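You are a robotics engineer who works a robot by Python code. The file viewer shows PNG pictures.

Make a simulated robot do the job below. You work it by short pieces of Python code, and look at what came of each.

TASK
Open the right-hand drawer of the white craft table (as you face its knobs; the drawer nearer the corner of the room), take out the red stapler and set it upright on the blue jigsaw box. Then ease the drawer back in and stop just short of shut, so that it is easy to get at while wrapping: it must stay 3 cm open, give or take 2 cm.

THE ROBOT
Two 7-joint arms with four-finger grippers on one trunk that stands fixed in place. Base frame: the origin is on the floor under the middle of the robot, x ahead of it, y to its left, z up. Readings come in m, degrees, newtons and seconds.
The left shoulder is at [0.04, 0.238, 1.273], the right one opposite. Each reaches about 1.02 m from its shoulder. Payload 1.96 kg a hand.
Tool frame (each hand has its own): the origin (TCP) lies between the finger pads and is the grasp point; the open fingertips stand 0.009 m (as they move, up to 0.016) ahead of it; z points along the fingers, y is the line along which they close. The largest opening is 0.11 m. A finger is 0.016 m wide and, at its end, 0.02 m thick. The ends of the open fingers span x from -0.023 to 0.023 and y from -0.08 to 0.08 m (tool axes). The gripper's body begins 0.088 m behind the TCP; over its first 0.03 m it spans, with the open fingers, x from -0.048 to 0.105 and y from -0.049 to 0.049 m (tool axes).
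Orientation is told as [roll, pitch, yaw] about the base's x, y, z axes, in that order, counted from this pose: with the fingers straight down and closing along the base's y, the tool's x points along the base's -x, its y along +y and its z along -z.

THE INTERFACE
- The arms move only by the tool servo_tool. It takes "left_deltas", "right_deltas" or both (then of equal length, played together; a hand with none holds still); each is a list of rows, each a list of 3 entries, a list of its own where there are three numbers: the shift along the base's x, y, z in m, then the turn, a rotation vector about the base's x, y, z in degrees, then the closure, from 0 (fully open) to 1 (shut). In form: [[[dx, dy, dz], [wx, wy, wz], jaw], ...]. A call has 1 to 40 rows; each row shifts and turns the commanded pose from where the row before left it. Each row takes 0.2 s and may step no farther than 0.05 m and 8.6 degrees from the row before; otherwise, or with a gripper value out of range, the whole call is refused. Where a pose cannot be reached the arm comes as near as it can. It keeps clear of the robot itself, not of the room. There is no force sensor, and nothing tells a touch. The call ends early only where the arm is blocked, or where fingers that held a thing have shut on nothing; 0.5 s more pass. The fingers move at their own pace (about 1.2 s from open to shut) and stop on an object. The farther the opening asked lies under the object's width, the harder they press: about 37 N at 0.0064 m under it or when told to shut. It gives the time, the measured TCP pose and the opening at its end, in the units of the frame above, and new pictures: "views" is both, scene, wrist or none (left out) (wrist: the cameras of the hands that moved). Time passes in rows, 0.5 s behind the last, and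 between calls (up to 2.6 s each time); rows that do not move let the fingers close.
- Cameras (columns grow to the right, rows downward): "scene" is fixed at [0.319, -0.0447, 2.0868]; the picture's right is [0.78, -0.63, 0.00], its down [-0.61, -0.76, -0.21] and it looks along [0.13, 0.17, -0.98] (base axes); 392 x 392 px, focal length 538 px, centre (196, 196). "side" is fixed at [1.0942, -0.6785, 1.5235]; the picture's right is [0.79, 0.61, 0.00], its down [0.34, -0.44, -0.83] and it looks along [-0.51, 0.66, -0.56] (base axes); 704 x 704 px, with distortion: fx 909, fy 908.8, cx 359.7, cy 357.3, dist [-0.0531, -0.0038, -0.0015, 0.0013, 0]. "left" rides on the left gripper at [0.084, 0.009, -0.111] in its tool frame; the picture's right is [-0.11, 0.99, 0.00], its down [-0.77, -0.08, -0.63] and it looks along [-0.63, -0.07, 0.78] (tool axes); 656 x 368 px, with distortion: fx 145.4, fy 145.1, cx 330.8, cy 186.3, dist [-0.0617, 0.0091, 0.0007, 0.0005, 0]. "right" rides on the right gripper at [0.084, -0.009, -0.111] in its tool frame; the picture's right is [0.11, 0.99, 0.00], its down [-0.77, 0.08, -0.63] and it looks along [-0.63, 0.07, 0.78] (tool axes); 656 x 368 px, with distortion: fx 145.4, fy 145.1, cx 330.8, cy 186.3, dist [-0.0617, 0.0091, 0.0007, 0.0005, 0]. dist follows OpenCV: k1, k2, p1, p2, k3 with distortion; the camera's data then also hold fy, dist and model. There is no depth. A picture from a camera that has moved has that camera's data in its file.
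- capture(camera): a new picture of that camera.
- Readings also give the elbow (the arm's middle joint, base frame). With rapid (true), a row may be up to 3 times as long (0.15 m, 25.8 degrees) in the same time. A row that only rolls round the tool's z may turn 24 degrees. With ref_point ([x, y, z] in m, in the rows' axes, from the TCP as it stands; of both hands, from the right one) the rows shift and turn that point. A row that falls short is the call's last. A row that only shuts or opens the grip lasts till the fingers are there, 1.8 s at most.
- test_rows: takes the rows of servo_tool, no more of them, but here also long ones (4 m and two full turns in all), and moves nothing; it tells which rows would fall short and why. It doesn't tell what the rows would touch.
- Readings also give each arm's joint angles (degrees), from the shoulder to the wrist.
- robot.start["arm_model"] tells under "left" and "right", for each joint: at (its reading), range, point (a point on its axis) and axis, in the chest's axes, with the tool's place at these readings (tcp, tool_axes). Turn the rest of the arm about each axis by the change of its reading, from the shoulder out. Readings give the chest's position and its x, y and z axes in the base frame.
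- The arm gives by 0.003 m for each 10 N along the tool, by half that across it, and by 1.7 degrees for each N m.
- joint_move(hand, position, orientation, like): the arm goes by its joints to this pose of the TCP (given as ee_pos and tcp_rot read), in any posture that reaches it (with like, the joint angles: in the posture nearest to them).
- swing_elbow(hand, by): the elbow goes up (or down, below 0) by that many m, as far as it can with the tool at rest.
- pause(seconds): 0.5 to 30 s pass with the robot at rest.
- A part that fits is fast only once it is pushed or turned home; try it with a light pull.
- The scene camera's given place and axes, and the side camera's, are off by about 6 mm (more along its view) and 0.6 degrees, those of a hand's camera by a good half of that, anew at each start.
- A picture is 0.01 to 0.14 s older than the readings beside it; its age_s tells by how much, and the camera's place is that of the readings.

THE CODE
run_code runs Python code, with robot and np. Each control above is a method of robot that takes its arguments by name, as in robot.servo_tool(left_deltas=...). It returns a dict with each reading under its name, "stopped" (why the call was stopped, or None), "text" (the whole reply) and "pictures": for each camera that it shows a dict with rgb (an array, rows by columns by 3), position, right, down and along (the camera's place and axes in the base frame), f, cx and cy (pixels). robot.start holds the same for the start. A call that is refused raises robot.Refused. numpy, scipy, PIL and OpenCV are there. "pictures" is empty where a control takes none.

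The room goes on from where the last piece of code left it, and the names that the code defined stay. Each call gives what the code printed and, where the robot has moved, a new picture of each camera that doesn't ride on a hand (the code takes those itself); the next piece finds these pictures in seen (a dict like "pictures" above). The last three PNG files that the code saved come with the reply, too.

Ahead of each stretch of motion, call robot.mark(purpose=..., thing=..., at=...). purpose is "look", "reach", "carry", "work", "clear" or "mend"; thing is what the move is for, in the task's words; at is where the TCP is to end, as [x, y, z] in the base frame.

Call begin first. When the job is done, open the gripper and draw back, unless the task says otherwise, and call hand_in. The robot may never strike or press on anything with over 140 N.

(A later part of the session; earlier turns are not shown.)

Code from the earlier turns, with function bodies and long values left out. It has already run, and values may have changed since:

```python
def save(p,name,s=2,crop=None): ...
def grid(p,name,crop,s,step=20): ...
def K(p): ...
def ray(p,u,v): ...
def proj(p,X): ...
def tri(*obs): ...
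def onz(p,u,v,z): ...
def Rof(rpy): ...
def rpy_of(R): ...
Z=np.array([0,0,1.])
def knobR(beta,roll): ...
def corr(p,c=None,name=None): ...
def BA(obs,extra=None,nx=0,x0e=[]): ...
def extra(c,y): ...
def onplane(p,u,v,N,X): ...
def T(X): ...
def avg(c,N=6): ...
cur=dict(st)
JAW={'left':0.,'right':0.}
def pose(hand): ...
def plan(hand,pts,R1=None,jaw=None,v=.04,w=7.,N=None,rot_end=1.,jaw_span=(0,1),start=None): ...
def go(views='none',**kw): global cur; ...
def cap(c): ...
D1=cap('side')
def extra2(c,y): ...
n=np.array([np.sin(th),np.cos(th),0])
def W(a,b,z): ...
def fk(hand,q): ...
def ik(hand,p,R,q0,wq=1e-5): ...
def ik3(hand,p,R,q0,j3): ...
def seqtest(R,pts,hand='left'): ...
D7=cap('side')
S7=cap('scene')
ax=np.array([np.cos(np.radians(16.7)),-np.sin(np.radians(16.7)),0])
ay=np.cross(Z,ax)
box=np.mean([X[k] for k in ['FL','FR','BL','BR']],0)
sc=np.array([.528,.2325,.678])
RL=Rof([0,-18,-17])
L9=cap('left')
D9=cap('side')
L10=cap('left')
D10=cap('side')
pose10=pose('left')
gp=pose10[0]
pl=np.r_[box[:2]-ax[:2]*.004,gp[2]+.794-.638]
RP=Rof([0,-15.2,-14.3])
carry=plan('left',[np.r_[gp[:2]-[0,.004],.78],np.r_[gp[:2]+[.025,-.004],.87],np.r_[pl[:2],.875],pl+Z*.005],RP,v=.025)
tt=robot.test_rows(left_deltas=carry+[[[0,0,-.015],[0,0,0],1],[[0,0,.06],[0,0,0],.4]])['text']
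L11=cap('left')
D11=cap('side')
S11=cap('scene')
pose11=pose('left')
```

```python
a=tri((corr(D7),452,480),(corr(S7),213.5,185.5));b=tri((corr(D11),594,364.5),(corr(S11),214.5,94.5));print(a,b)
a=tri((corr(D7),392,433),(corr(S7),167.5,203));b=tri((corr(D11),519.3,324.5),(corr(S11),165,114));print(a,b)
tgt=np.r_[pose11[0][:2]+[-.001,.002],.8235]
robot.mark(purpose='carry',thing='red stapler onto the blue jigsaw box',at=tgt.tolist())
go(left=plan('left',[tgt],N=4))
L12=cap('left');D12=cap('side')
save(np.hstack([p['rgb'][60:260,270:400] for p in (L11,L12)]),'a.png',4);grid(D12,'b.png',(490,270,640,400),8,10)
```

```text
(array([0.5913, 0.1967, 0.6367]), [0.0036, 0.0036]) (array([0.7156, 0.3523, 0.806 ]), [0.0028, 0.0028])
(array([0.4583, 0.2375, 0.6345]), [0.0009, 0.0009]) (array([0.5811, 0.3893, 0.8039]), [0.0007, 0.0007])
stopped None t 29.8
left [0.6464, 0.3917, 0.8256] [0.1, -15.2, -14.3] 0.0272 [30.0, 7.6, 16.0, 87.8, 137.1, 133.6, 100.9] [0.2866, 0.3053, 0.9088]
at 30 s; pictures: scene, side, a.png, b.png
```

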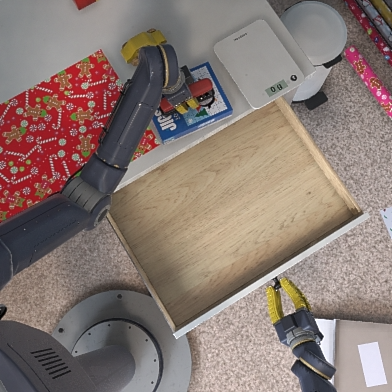

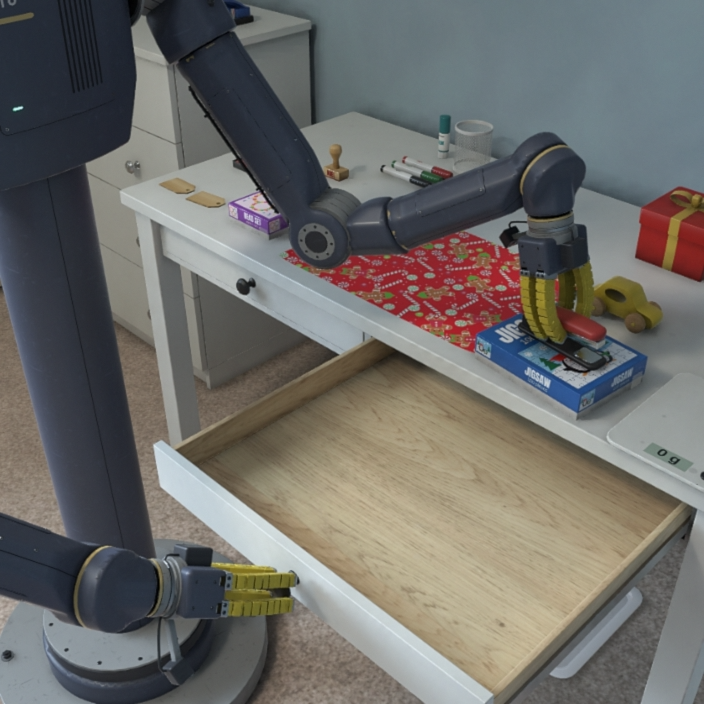

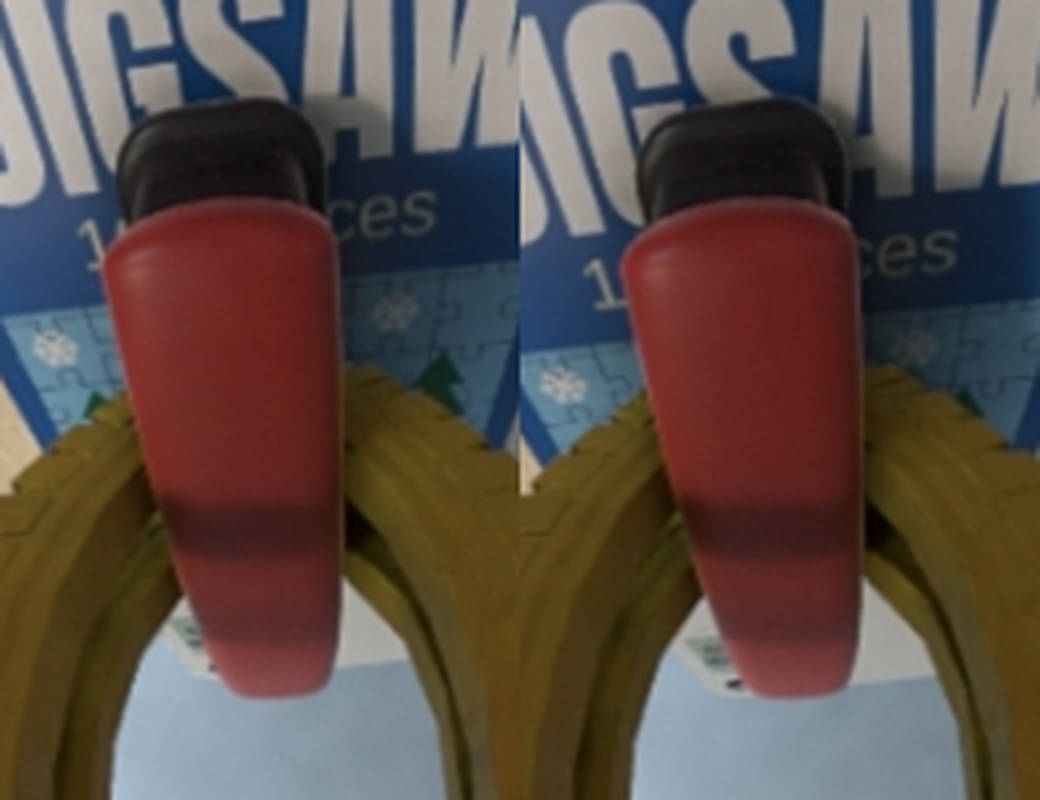

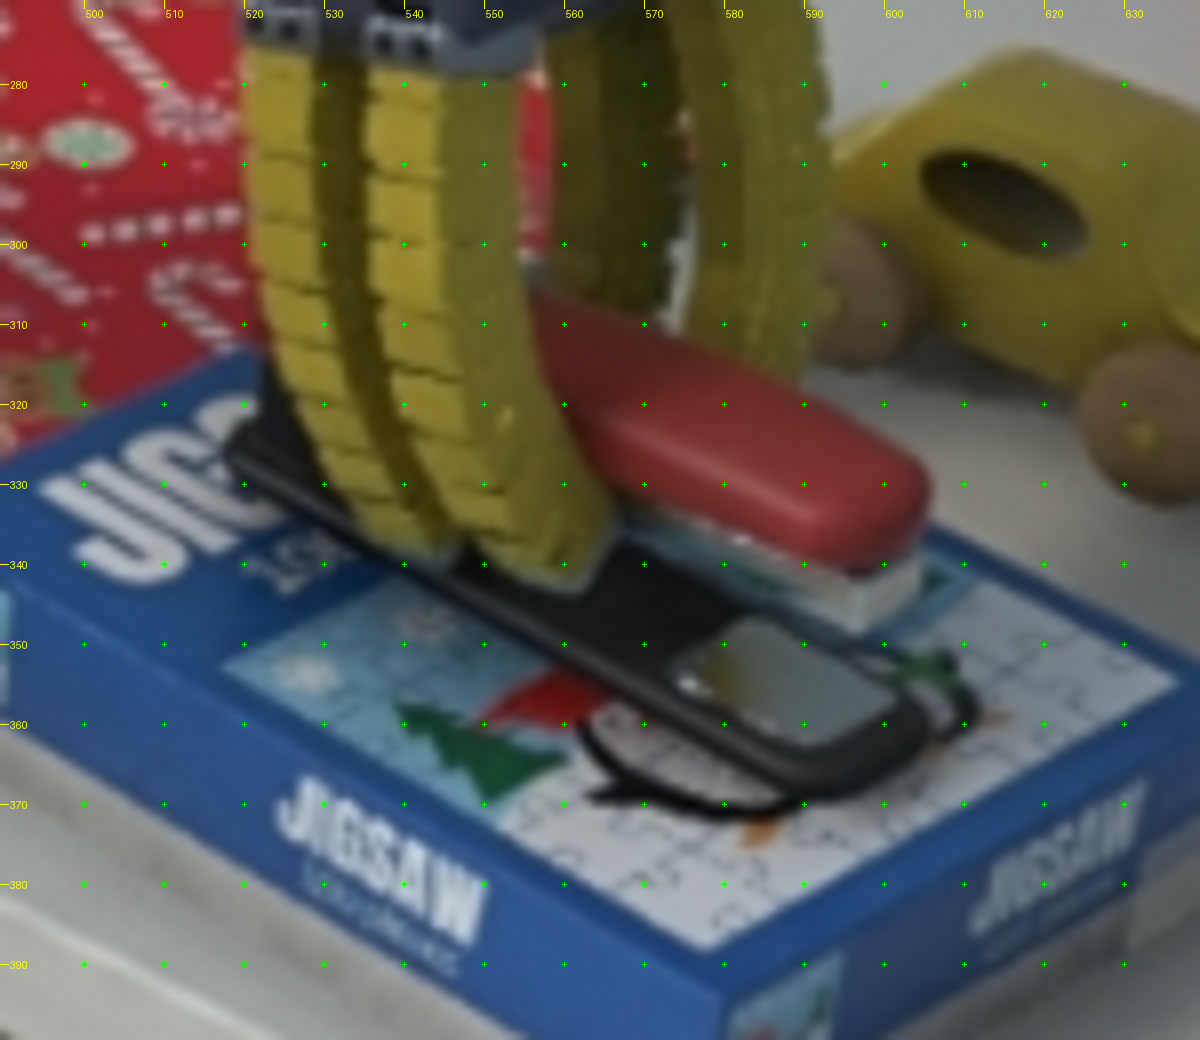

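```python
p,Ra=pose('left')
rel=[[[0,0,0],[0,0,0],j] for j in [.74,.68,.60,.50,.40,.36]]
JAW['left']=.36
away=np.array([.60,.46,.95])
up=plan('left',[p+Z*.10,away],Rof([0,-22,-14.3]),jaw=.2,v=.025)
tt=robot.test_rows(left_deltas=rel+up)['text'];print(tt)
if 'every' in tt:
    robot.mark(purpose='clear',thing='red stapler',at=away.tolist())
    go(left=rel)
    if cur['left_opening']>.055: go(left=up)
L13=cap('left');D13=cap('side');S13=cap('scene')
save(L13,'a.png',2);grid(D13,'b.png',(460,270,660,430),6,10);grid(S13,'c.png',(130,50,250,150),9,10)
```

```text
every row is in reach
stopped None t 32.4
left [0.6468, 0.3916, 0.8255] [-0.2, -15.0, -14.2] 0.0711 [30.2, 7.6, 16.2, 87.5, 137.2, 133.9, 100.7] [0.286, 0.3069, 0.9088]
stopped None t 34.8
left [0.5994, 0.4611, 0.9489] [0.0, -22.1, -14.4] 0.0893 [28.9, 23.3, 14.4, 102.7, 142.1, 155.3, 94.1] [0.2635, 0.4208, 0.9364]
at 35 s; pictures: scene, side, a.png, b.png, c.png
```

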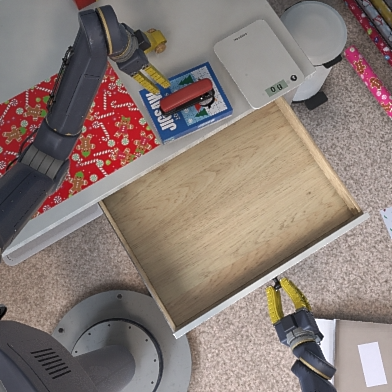

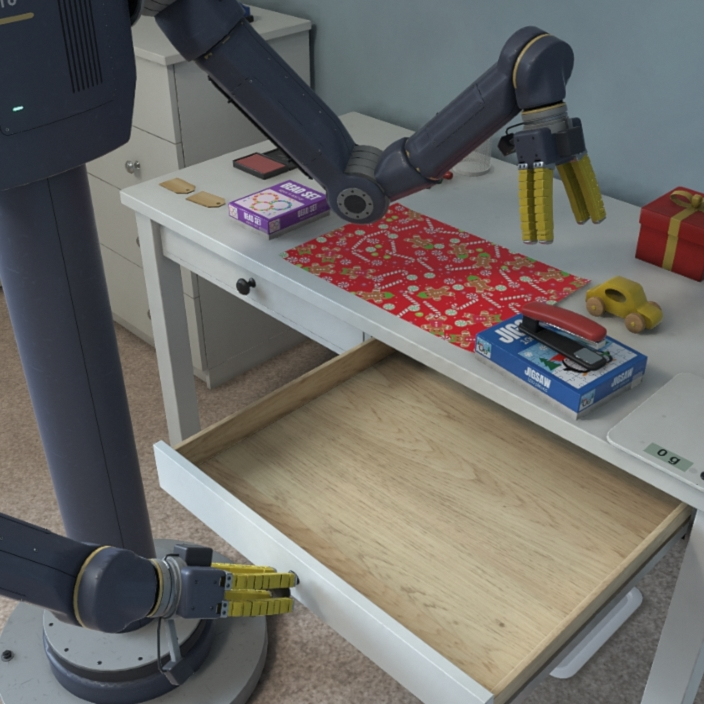

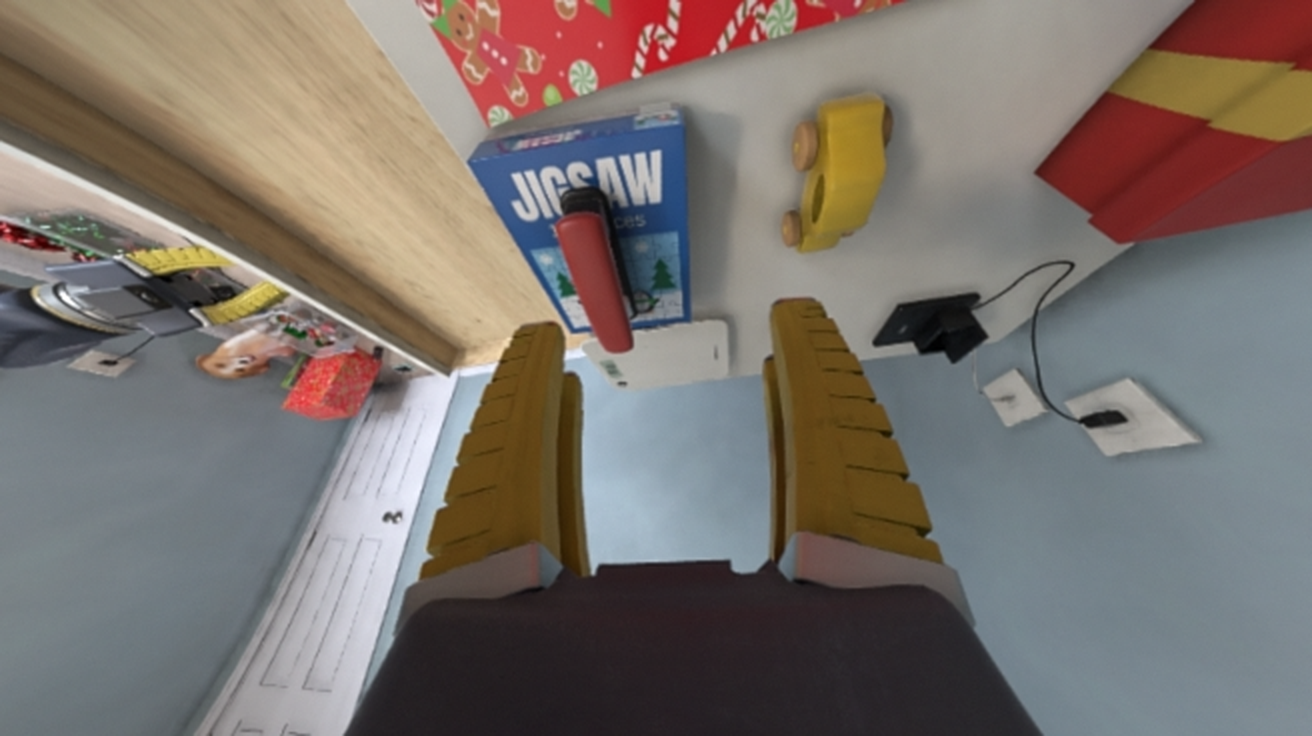

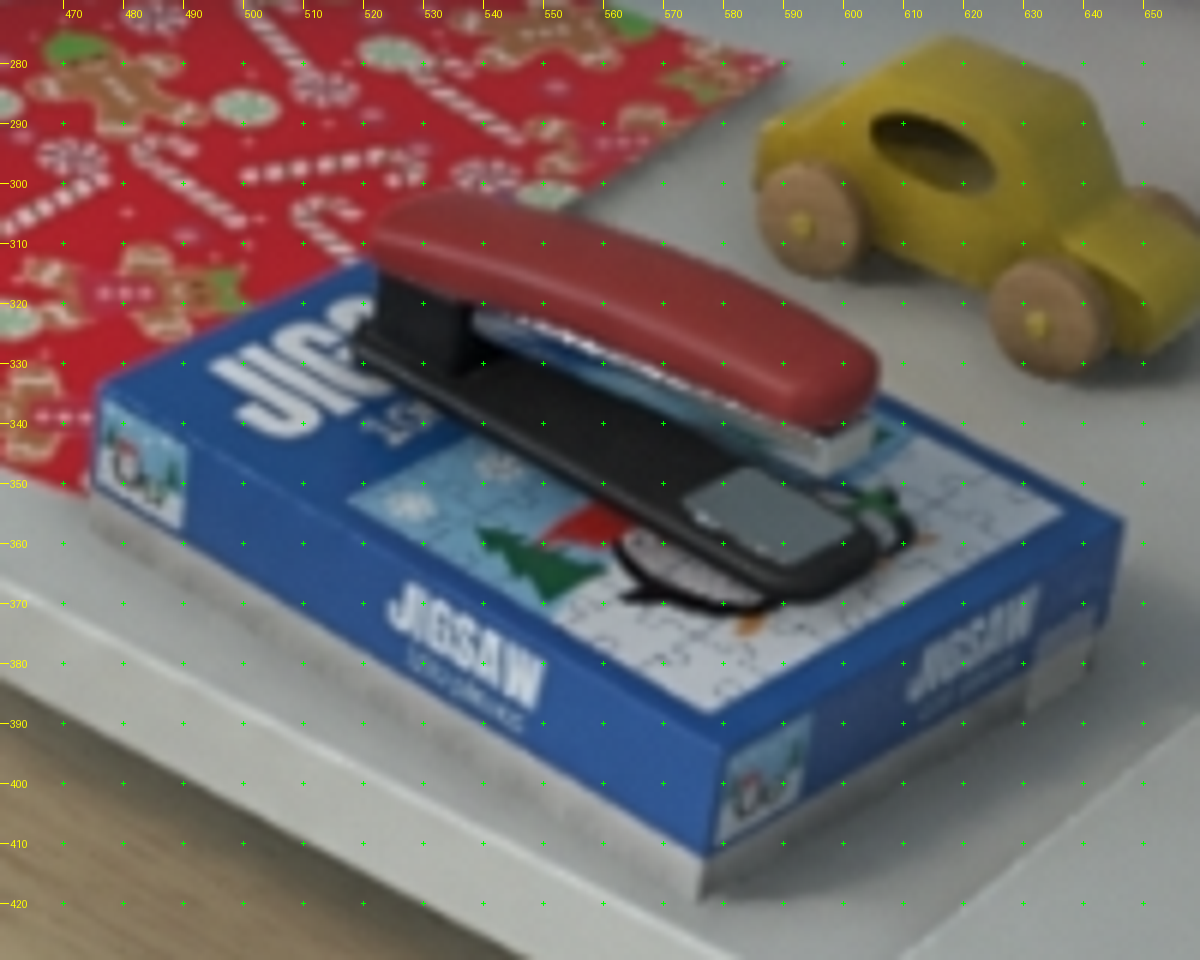

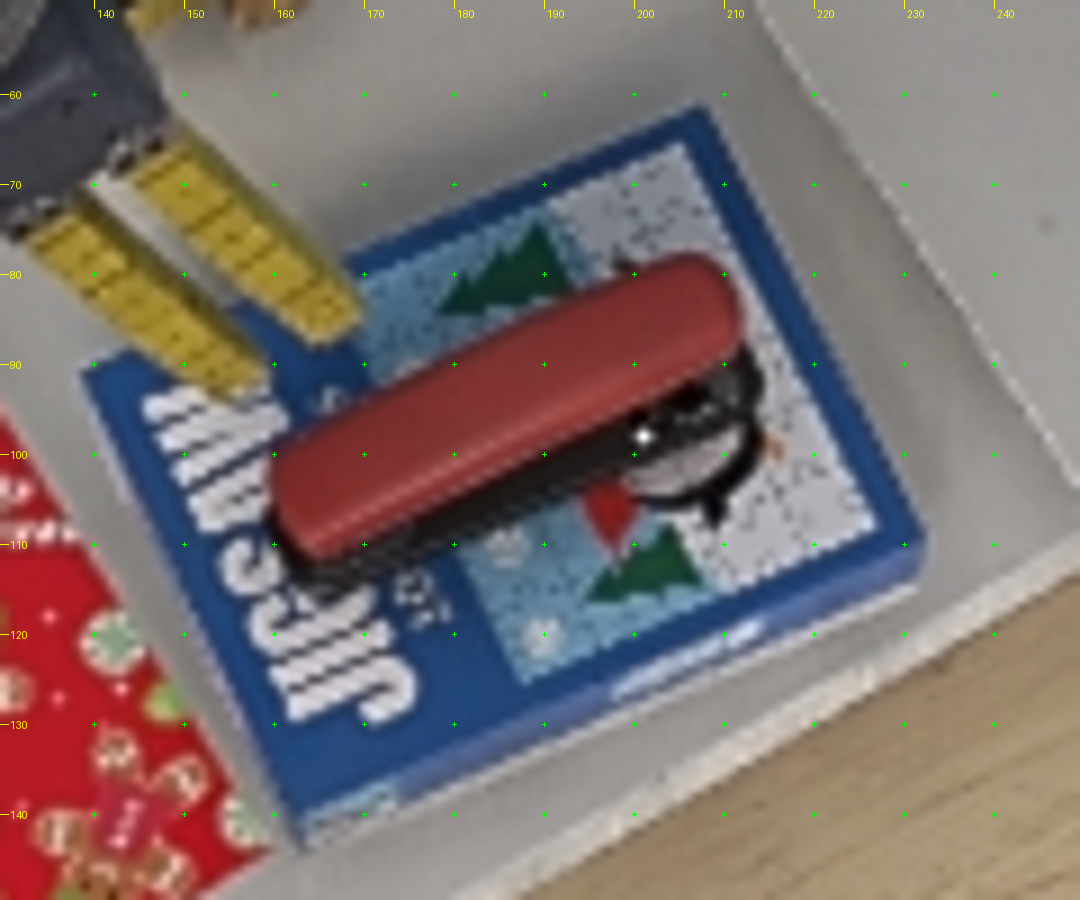

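```python
p,Ra=pose('right')
tgt=p+n*(-.0355-T(p)[1])
vel=np.r_[[.2,.45,.75],np.ones(17),[.85,.7,.55,.42,.3,.2,.12]];vel/=vel.sum()
rows=[[((tgt-p)*v).tolist(),[0,0,0],1.] for v in vel]
tt=robot.test_rows(right_deltas=rows)['text'];print(tt)
if 'every' in tt:
    robot.mark(purpose='work',thing='right-hand drawer (ease in to 3 cm open)',at=tgt.tolist())
    go(right=rows)
print(T(pose('right')[0]))
R14=cap('right');D14=cap('side');S14=cap('scene')
save(R14,'a.png',2);grid(D14,'b.png',(640,480,704,570),10,10);grid(D14,'c.png',(330,310,410,400),10,10)
```

```text
every row is in reach
stopped None t 40.5
right [0.5982, 0.2745, 0.6697] [-43.1, -48.5, 117.5] 0.0205 [48.3, -8.6, -102.8, 40.2, 17.7, 6.6, 9.0] [0.3595, -0.1406, 0.9764]
[-0.0018 -0.0395  0.6697]
at 41 s; pictures: scene, side, a.png, b.png, c.png
```

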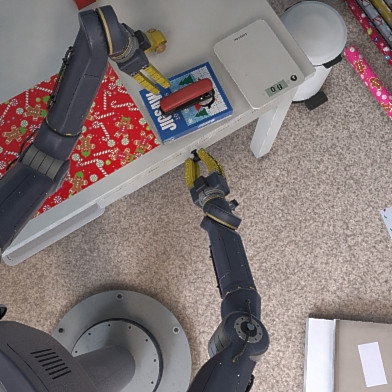

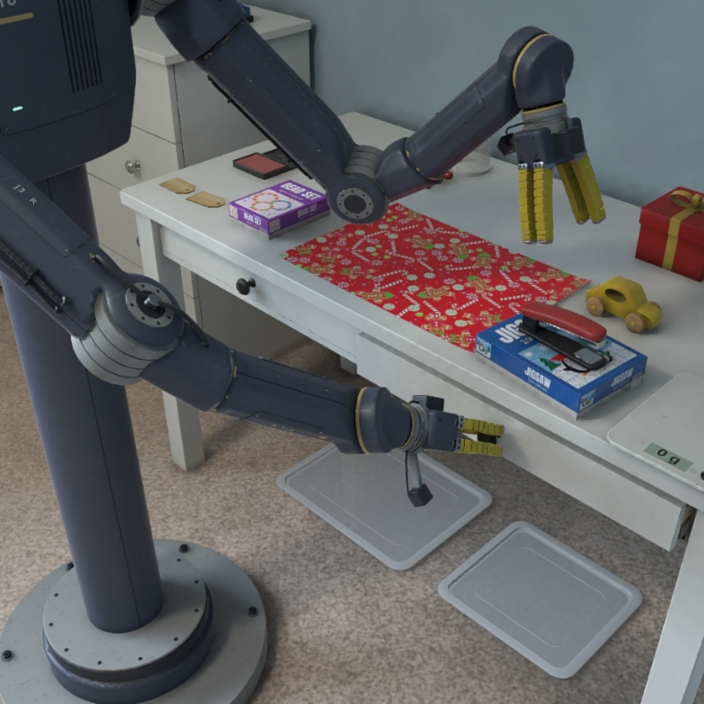

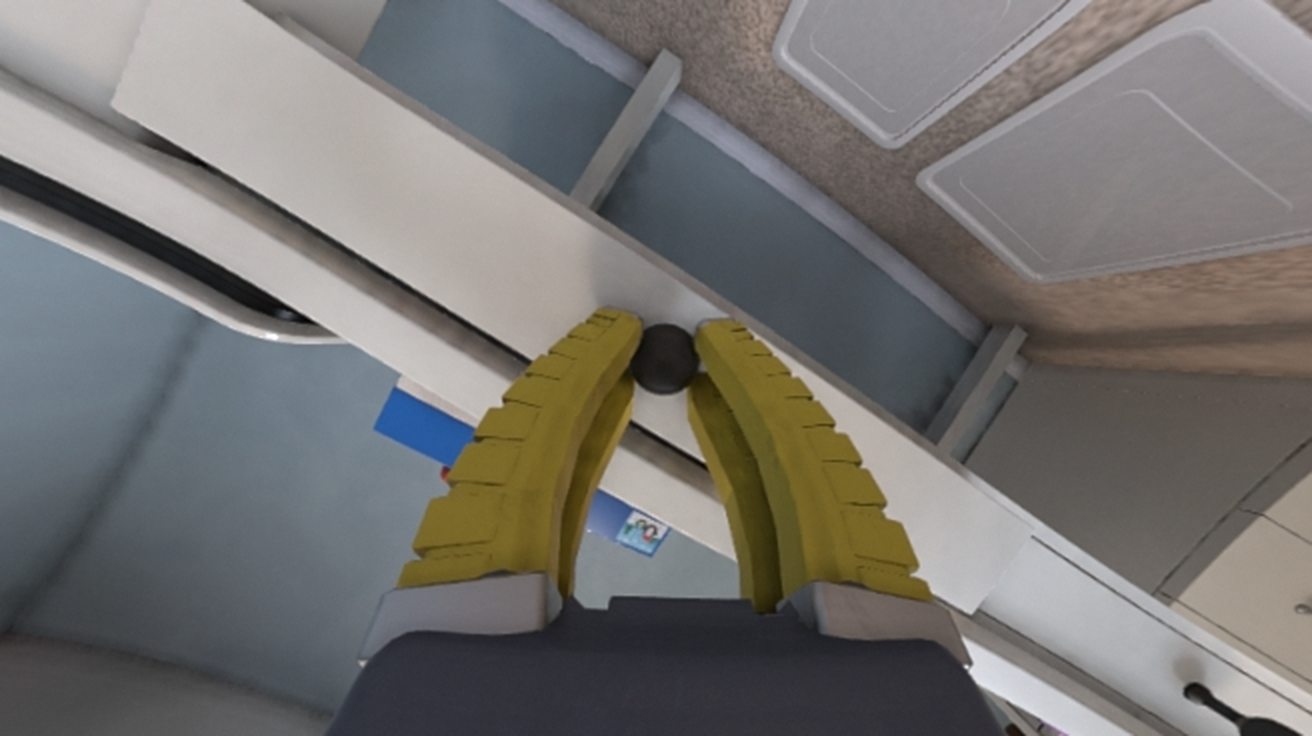

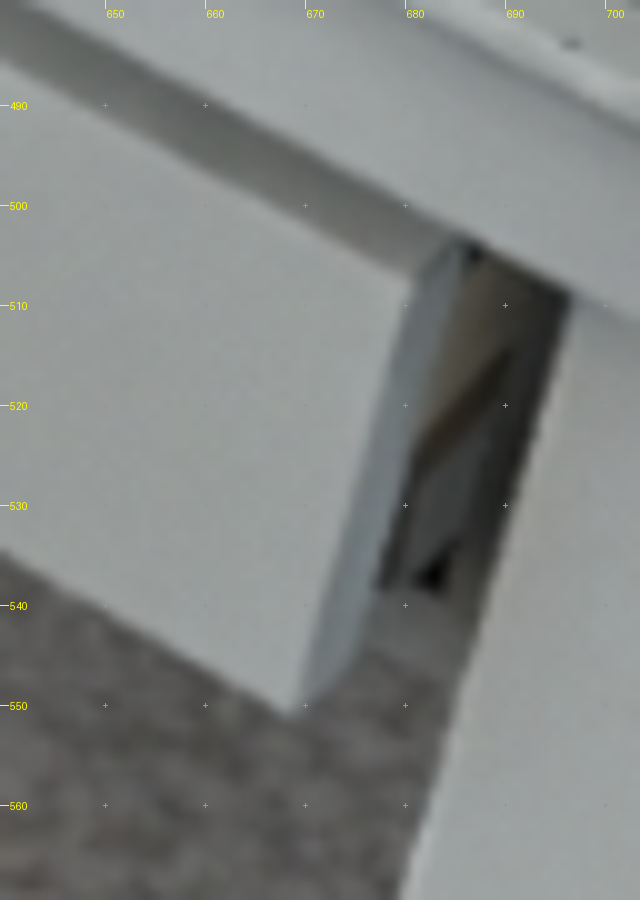

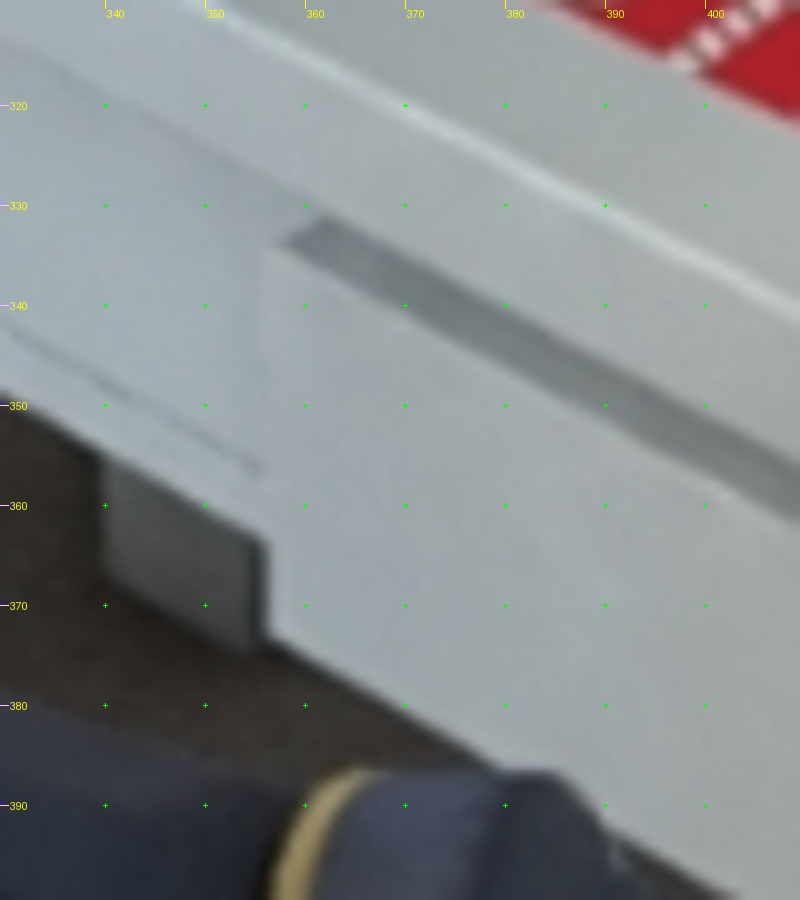

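```python
Dc=corr(D14)
gap=[.025-T(onz(Dc,u,v,z))[1] for u,v,z in [(668.6,551,.627),(680.5,507.8,.707),(356.3,373,.627),(357,333.7,.707)]]
print('gap',gap)
if abs(np.mean(gap)-.03)<.008:
    p,Ra=pose('right')
    rel=[[[0,0,0],[0,0,0],j] for j in [.76,.66,.55,.47]]
    back=p-n*.15+Z*.07
    robot.mark(purpose='clear',thing='knob of the right-hand drawer',at=back.tolist())
    go(right=rel)
    if cur['right_opening']>.048:
        go(right=plan('right',[p-n*.075+Z*.005,back],jaw=0.,v=.02,jaw_span=(.25,1)))
R15=cap('right');D15=cap('side');S15=cap('scene')
save(R15,'a.png',2);grid(D15,'b.png',(465,405,525,465),15,5)
save(np.clip(np.abs(D15['rgb'].astype(float)-D1['rgb'])*3,0,255),'c.png',1.5)
```

```text
gap [np.float64(0.0358), np.float64(0.0368), np.float64(0.0354), np.float64(0.0345)]
stopped None t 43.1
right [0.598, 0.275, 0.668] [-43.2, -48.7, 117.5] 0.0592 [48.2, -9.3, -103.3, 38.8, 17.6, 7.6, 9.1] [0.3583, -0.1346, 0.9788]
stopped None t 45.8
right [0.5802, 0.1249, 0.7391] [-43.4, -48.4, 117.2] 0.1077 [50.8, 17.8, -96.2, 79.6, 19.6, -9.6, 10.4] [0.3705, -0.3423, 0.9969]
at 46 s; pictures: scene, side, a.png, b.png, c.png
```

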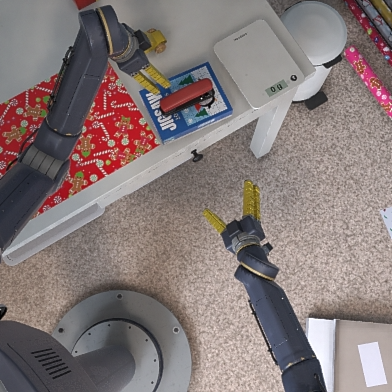

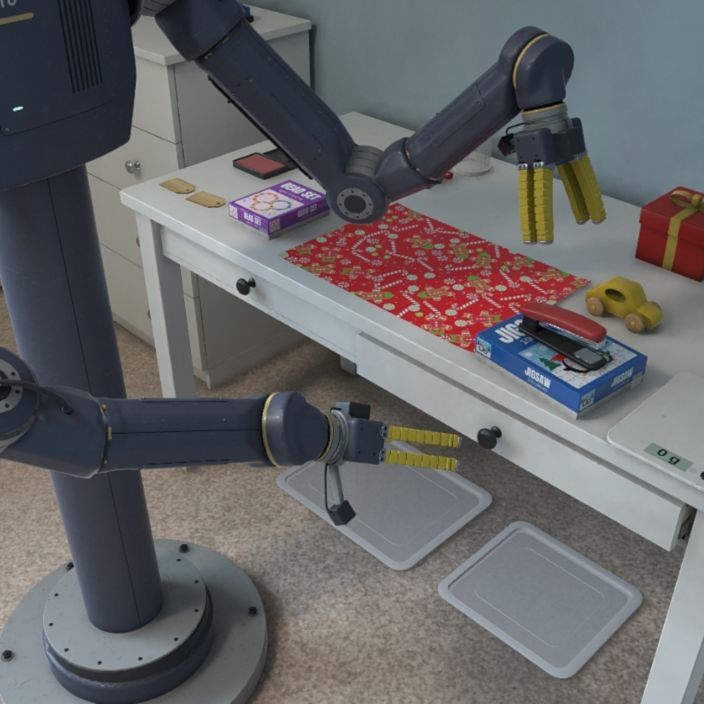

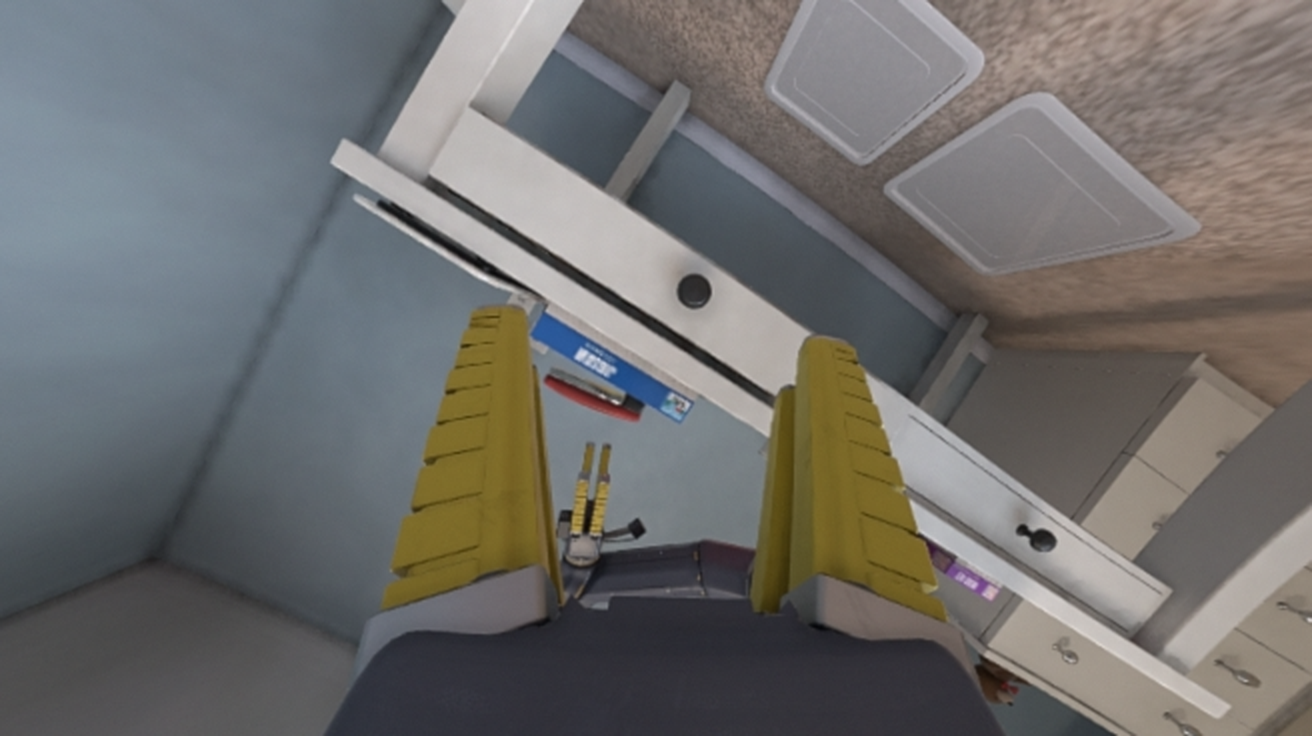

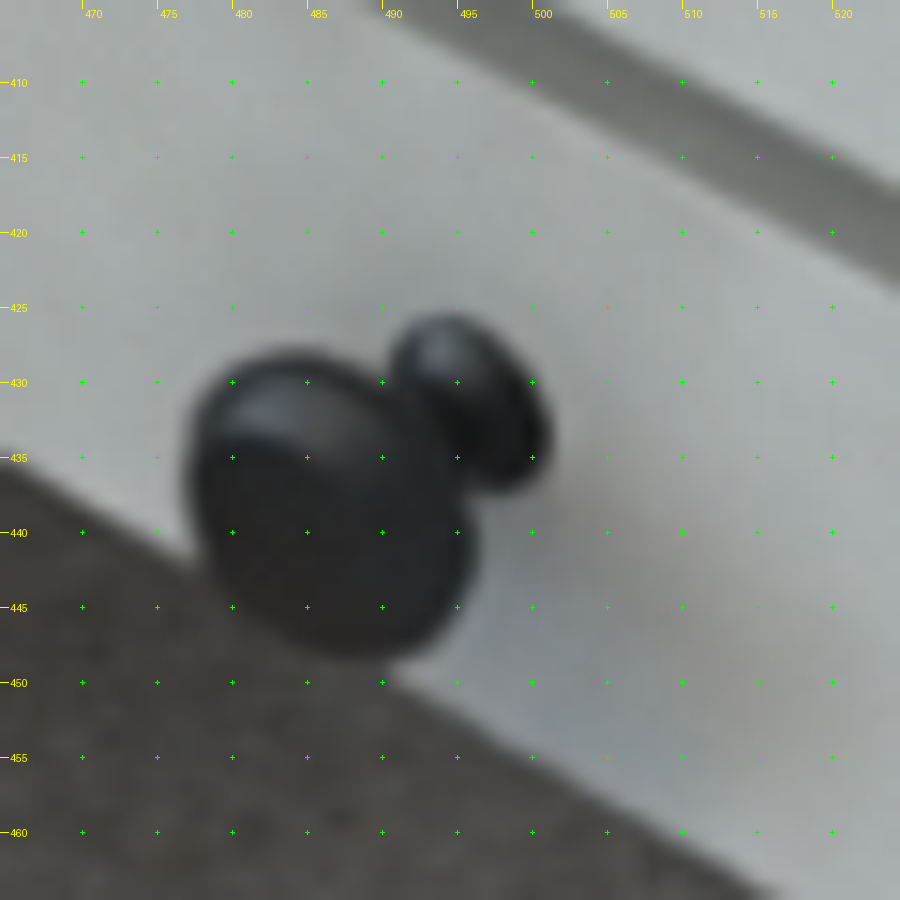

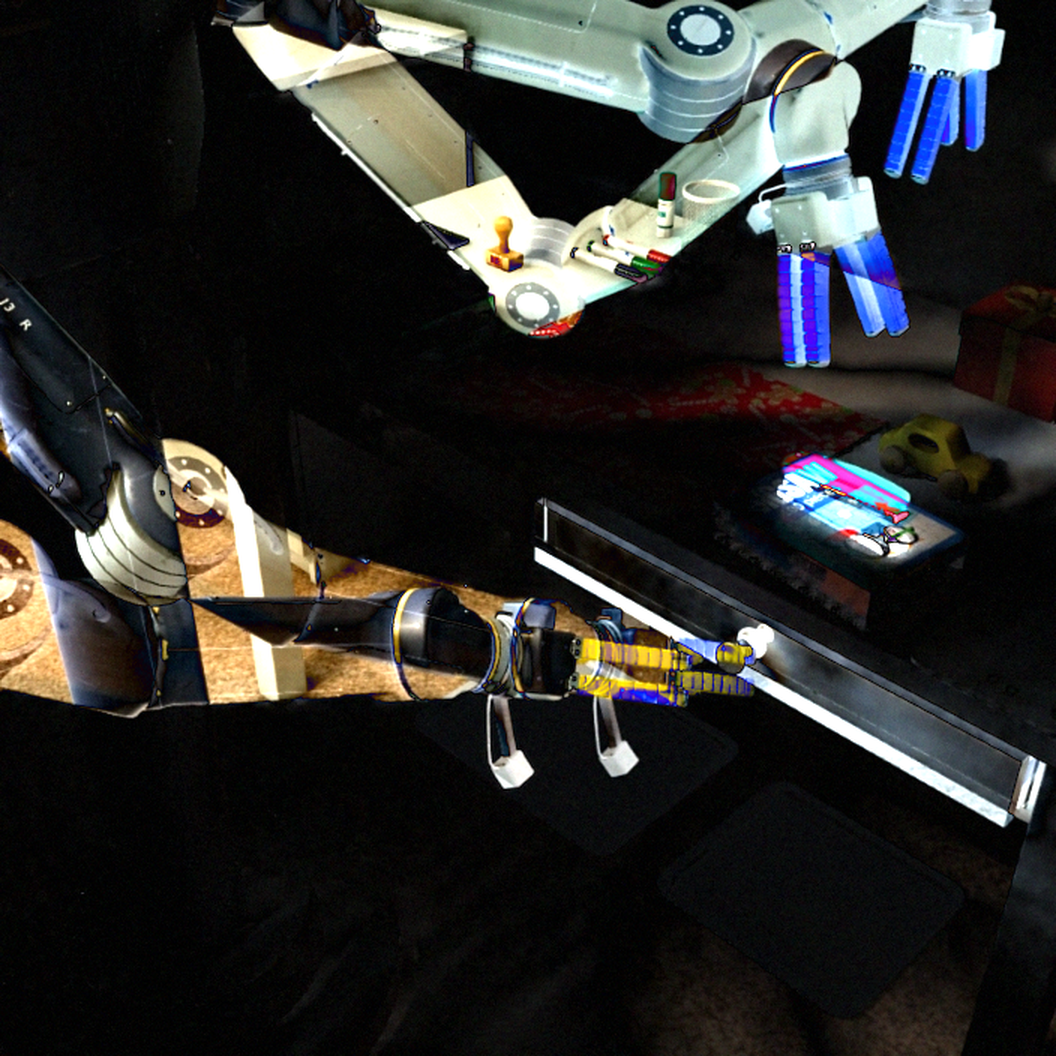

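```python
Dc=corr(D15)
print(T(onz(Dc,500.6,428.2,.667))-T(onz(Dc,486.6,438.2,.667)), T(tri((Dc,486.6,438.2),(corr(R15),347,145.3))[0]))
D16=cap('side');print(np.abs(D16['rgb'][420:455,470:505].astype(float)-D15['rgb'][420:455,470:505]).mean())
```

```text
[0.0001 0.0336 0.    ] [ 2.000e-04 -3.320e-02  6.658e-01]
0.8087074829931973
at 46 s; pictures: none, as the robot has not moved
```

Request:
hand_in()

```text
Handed in.
```

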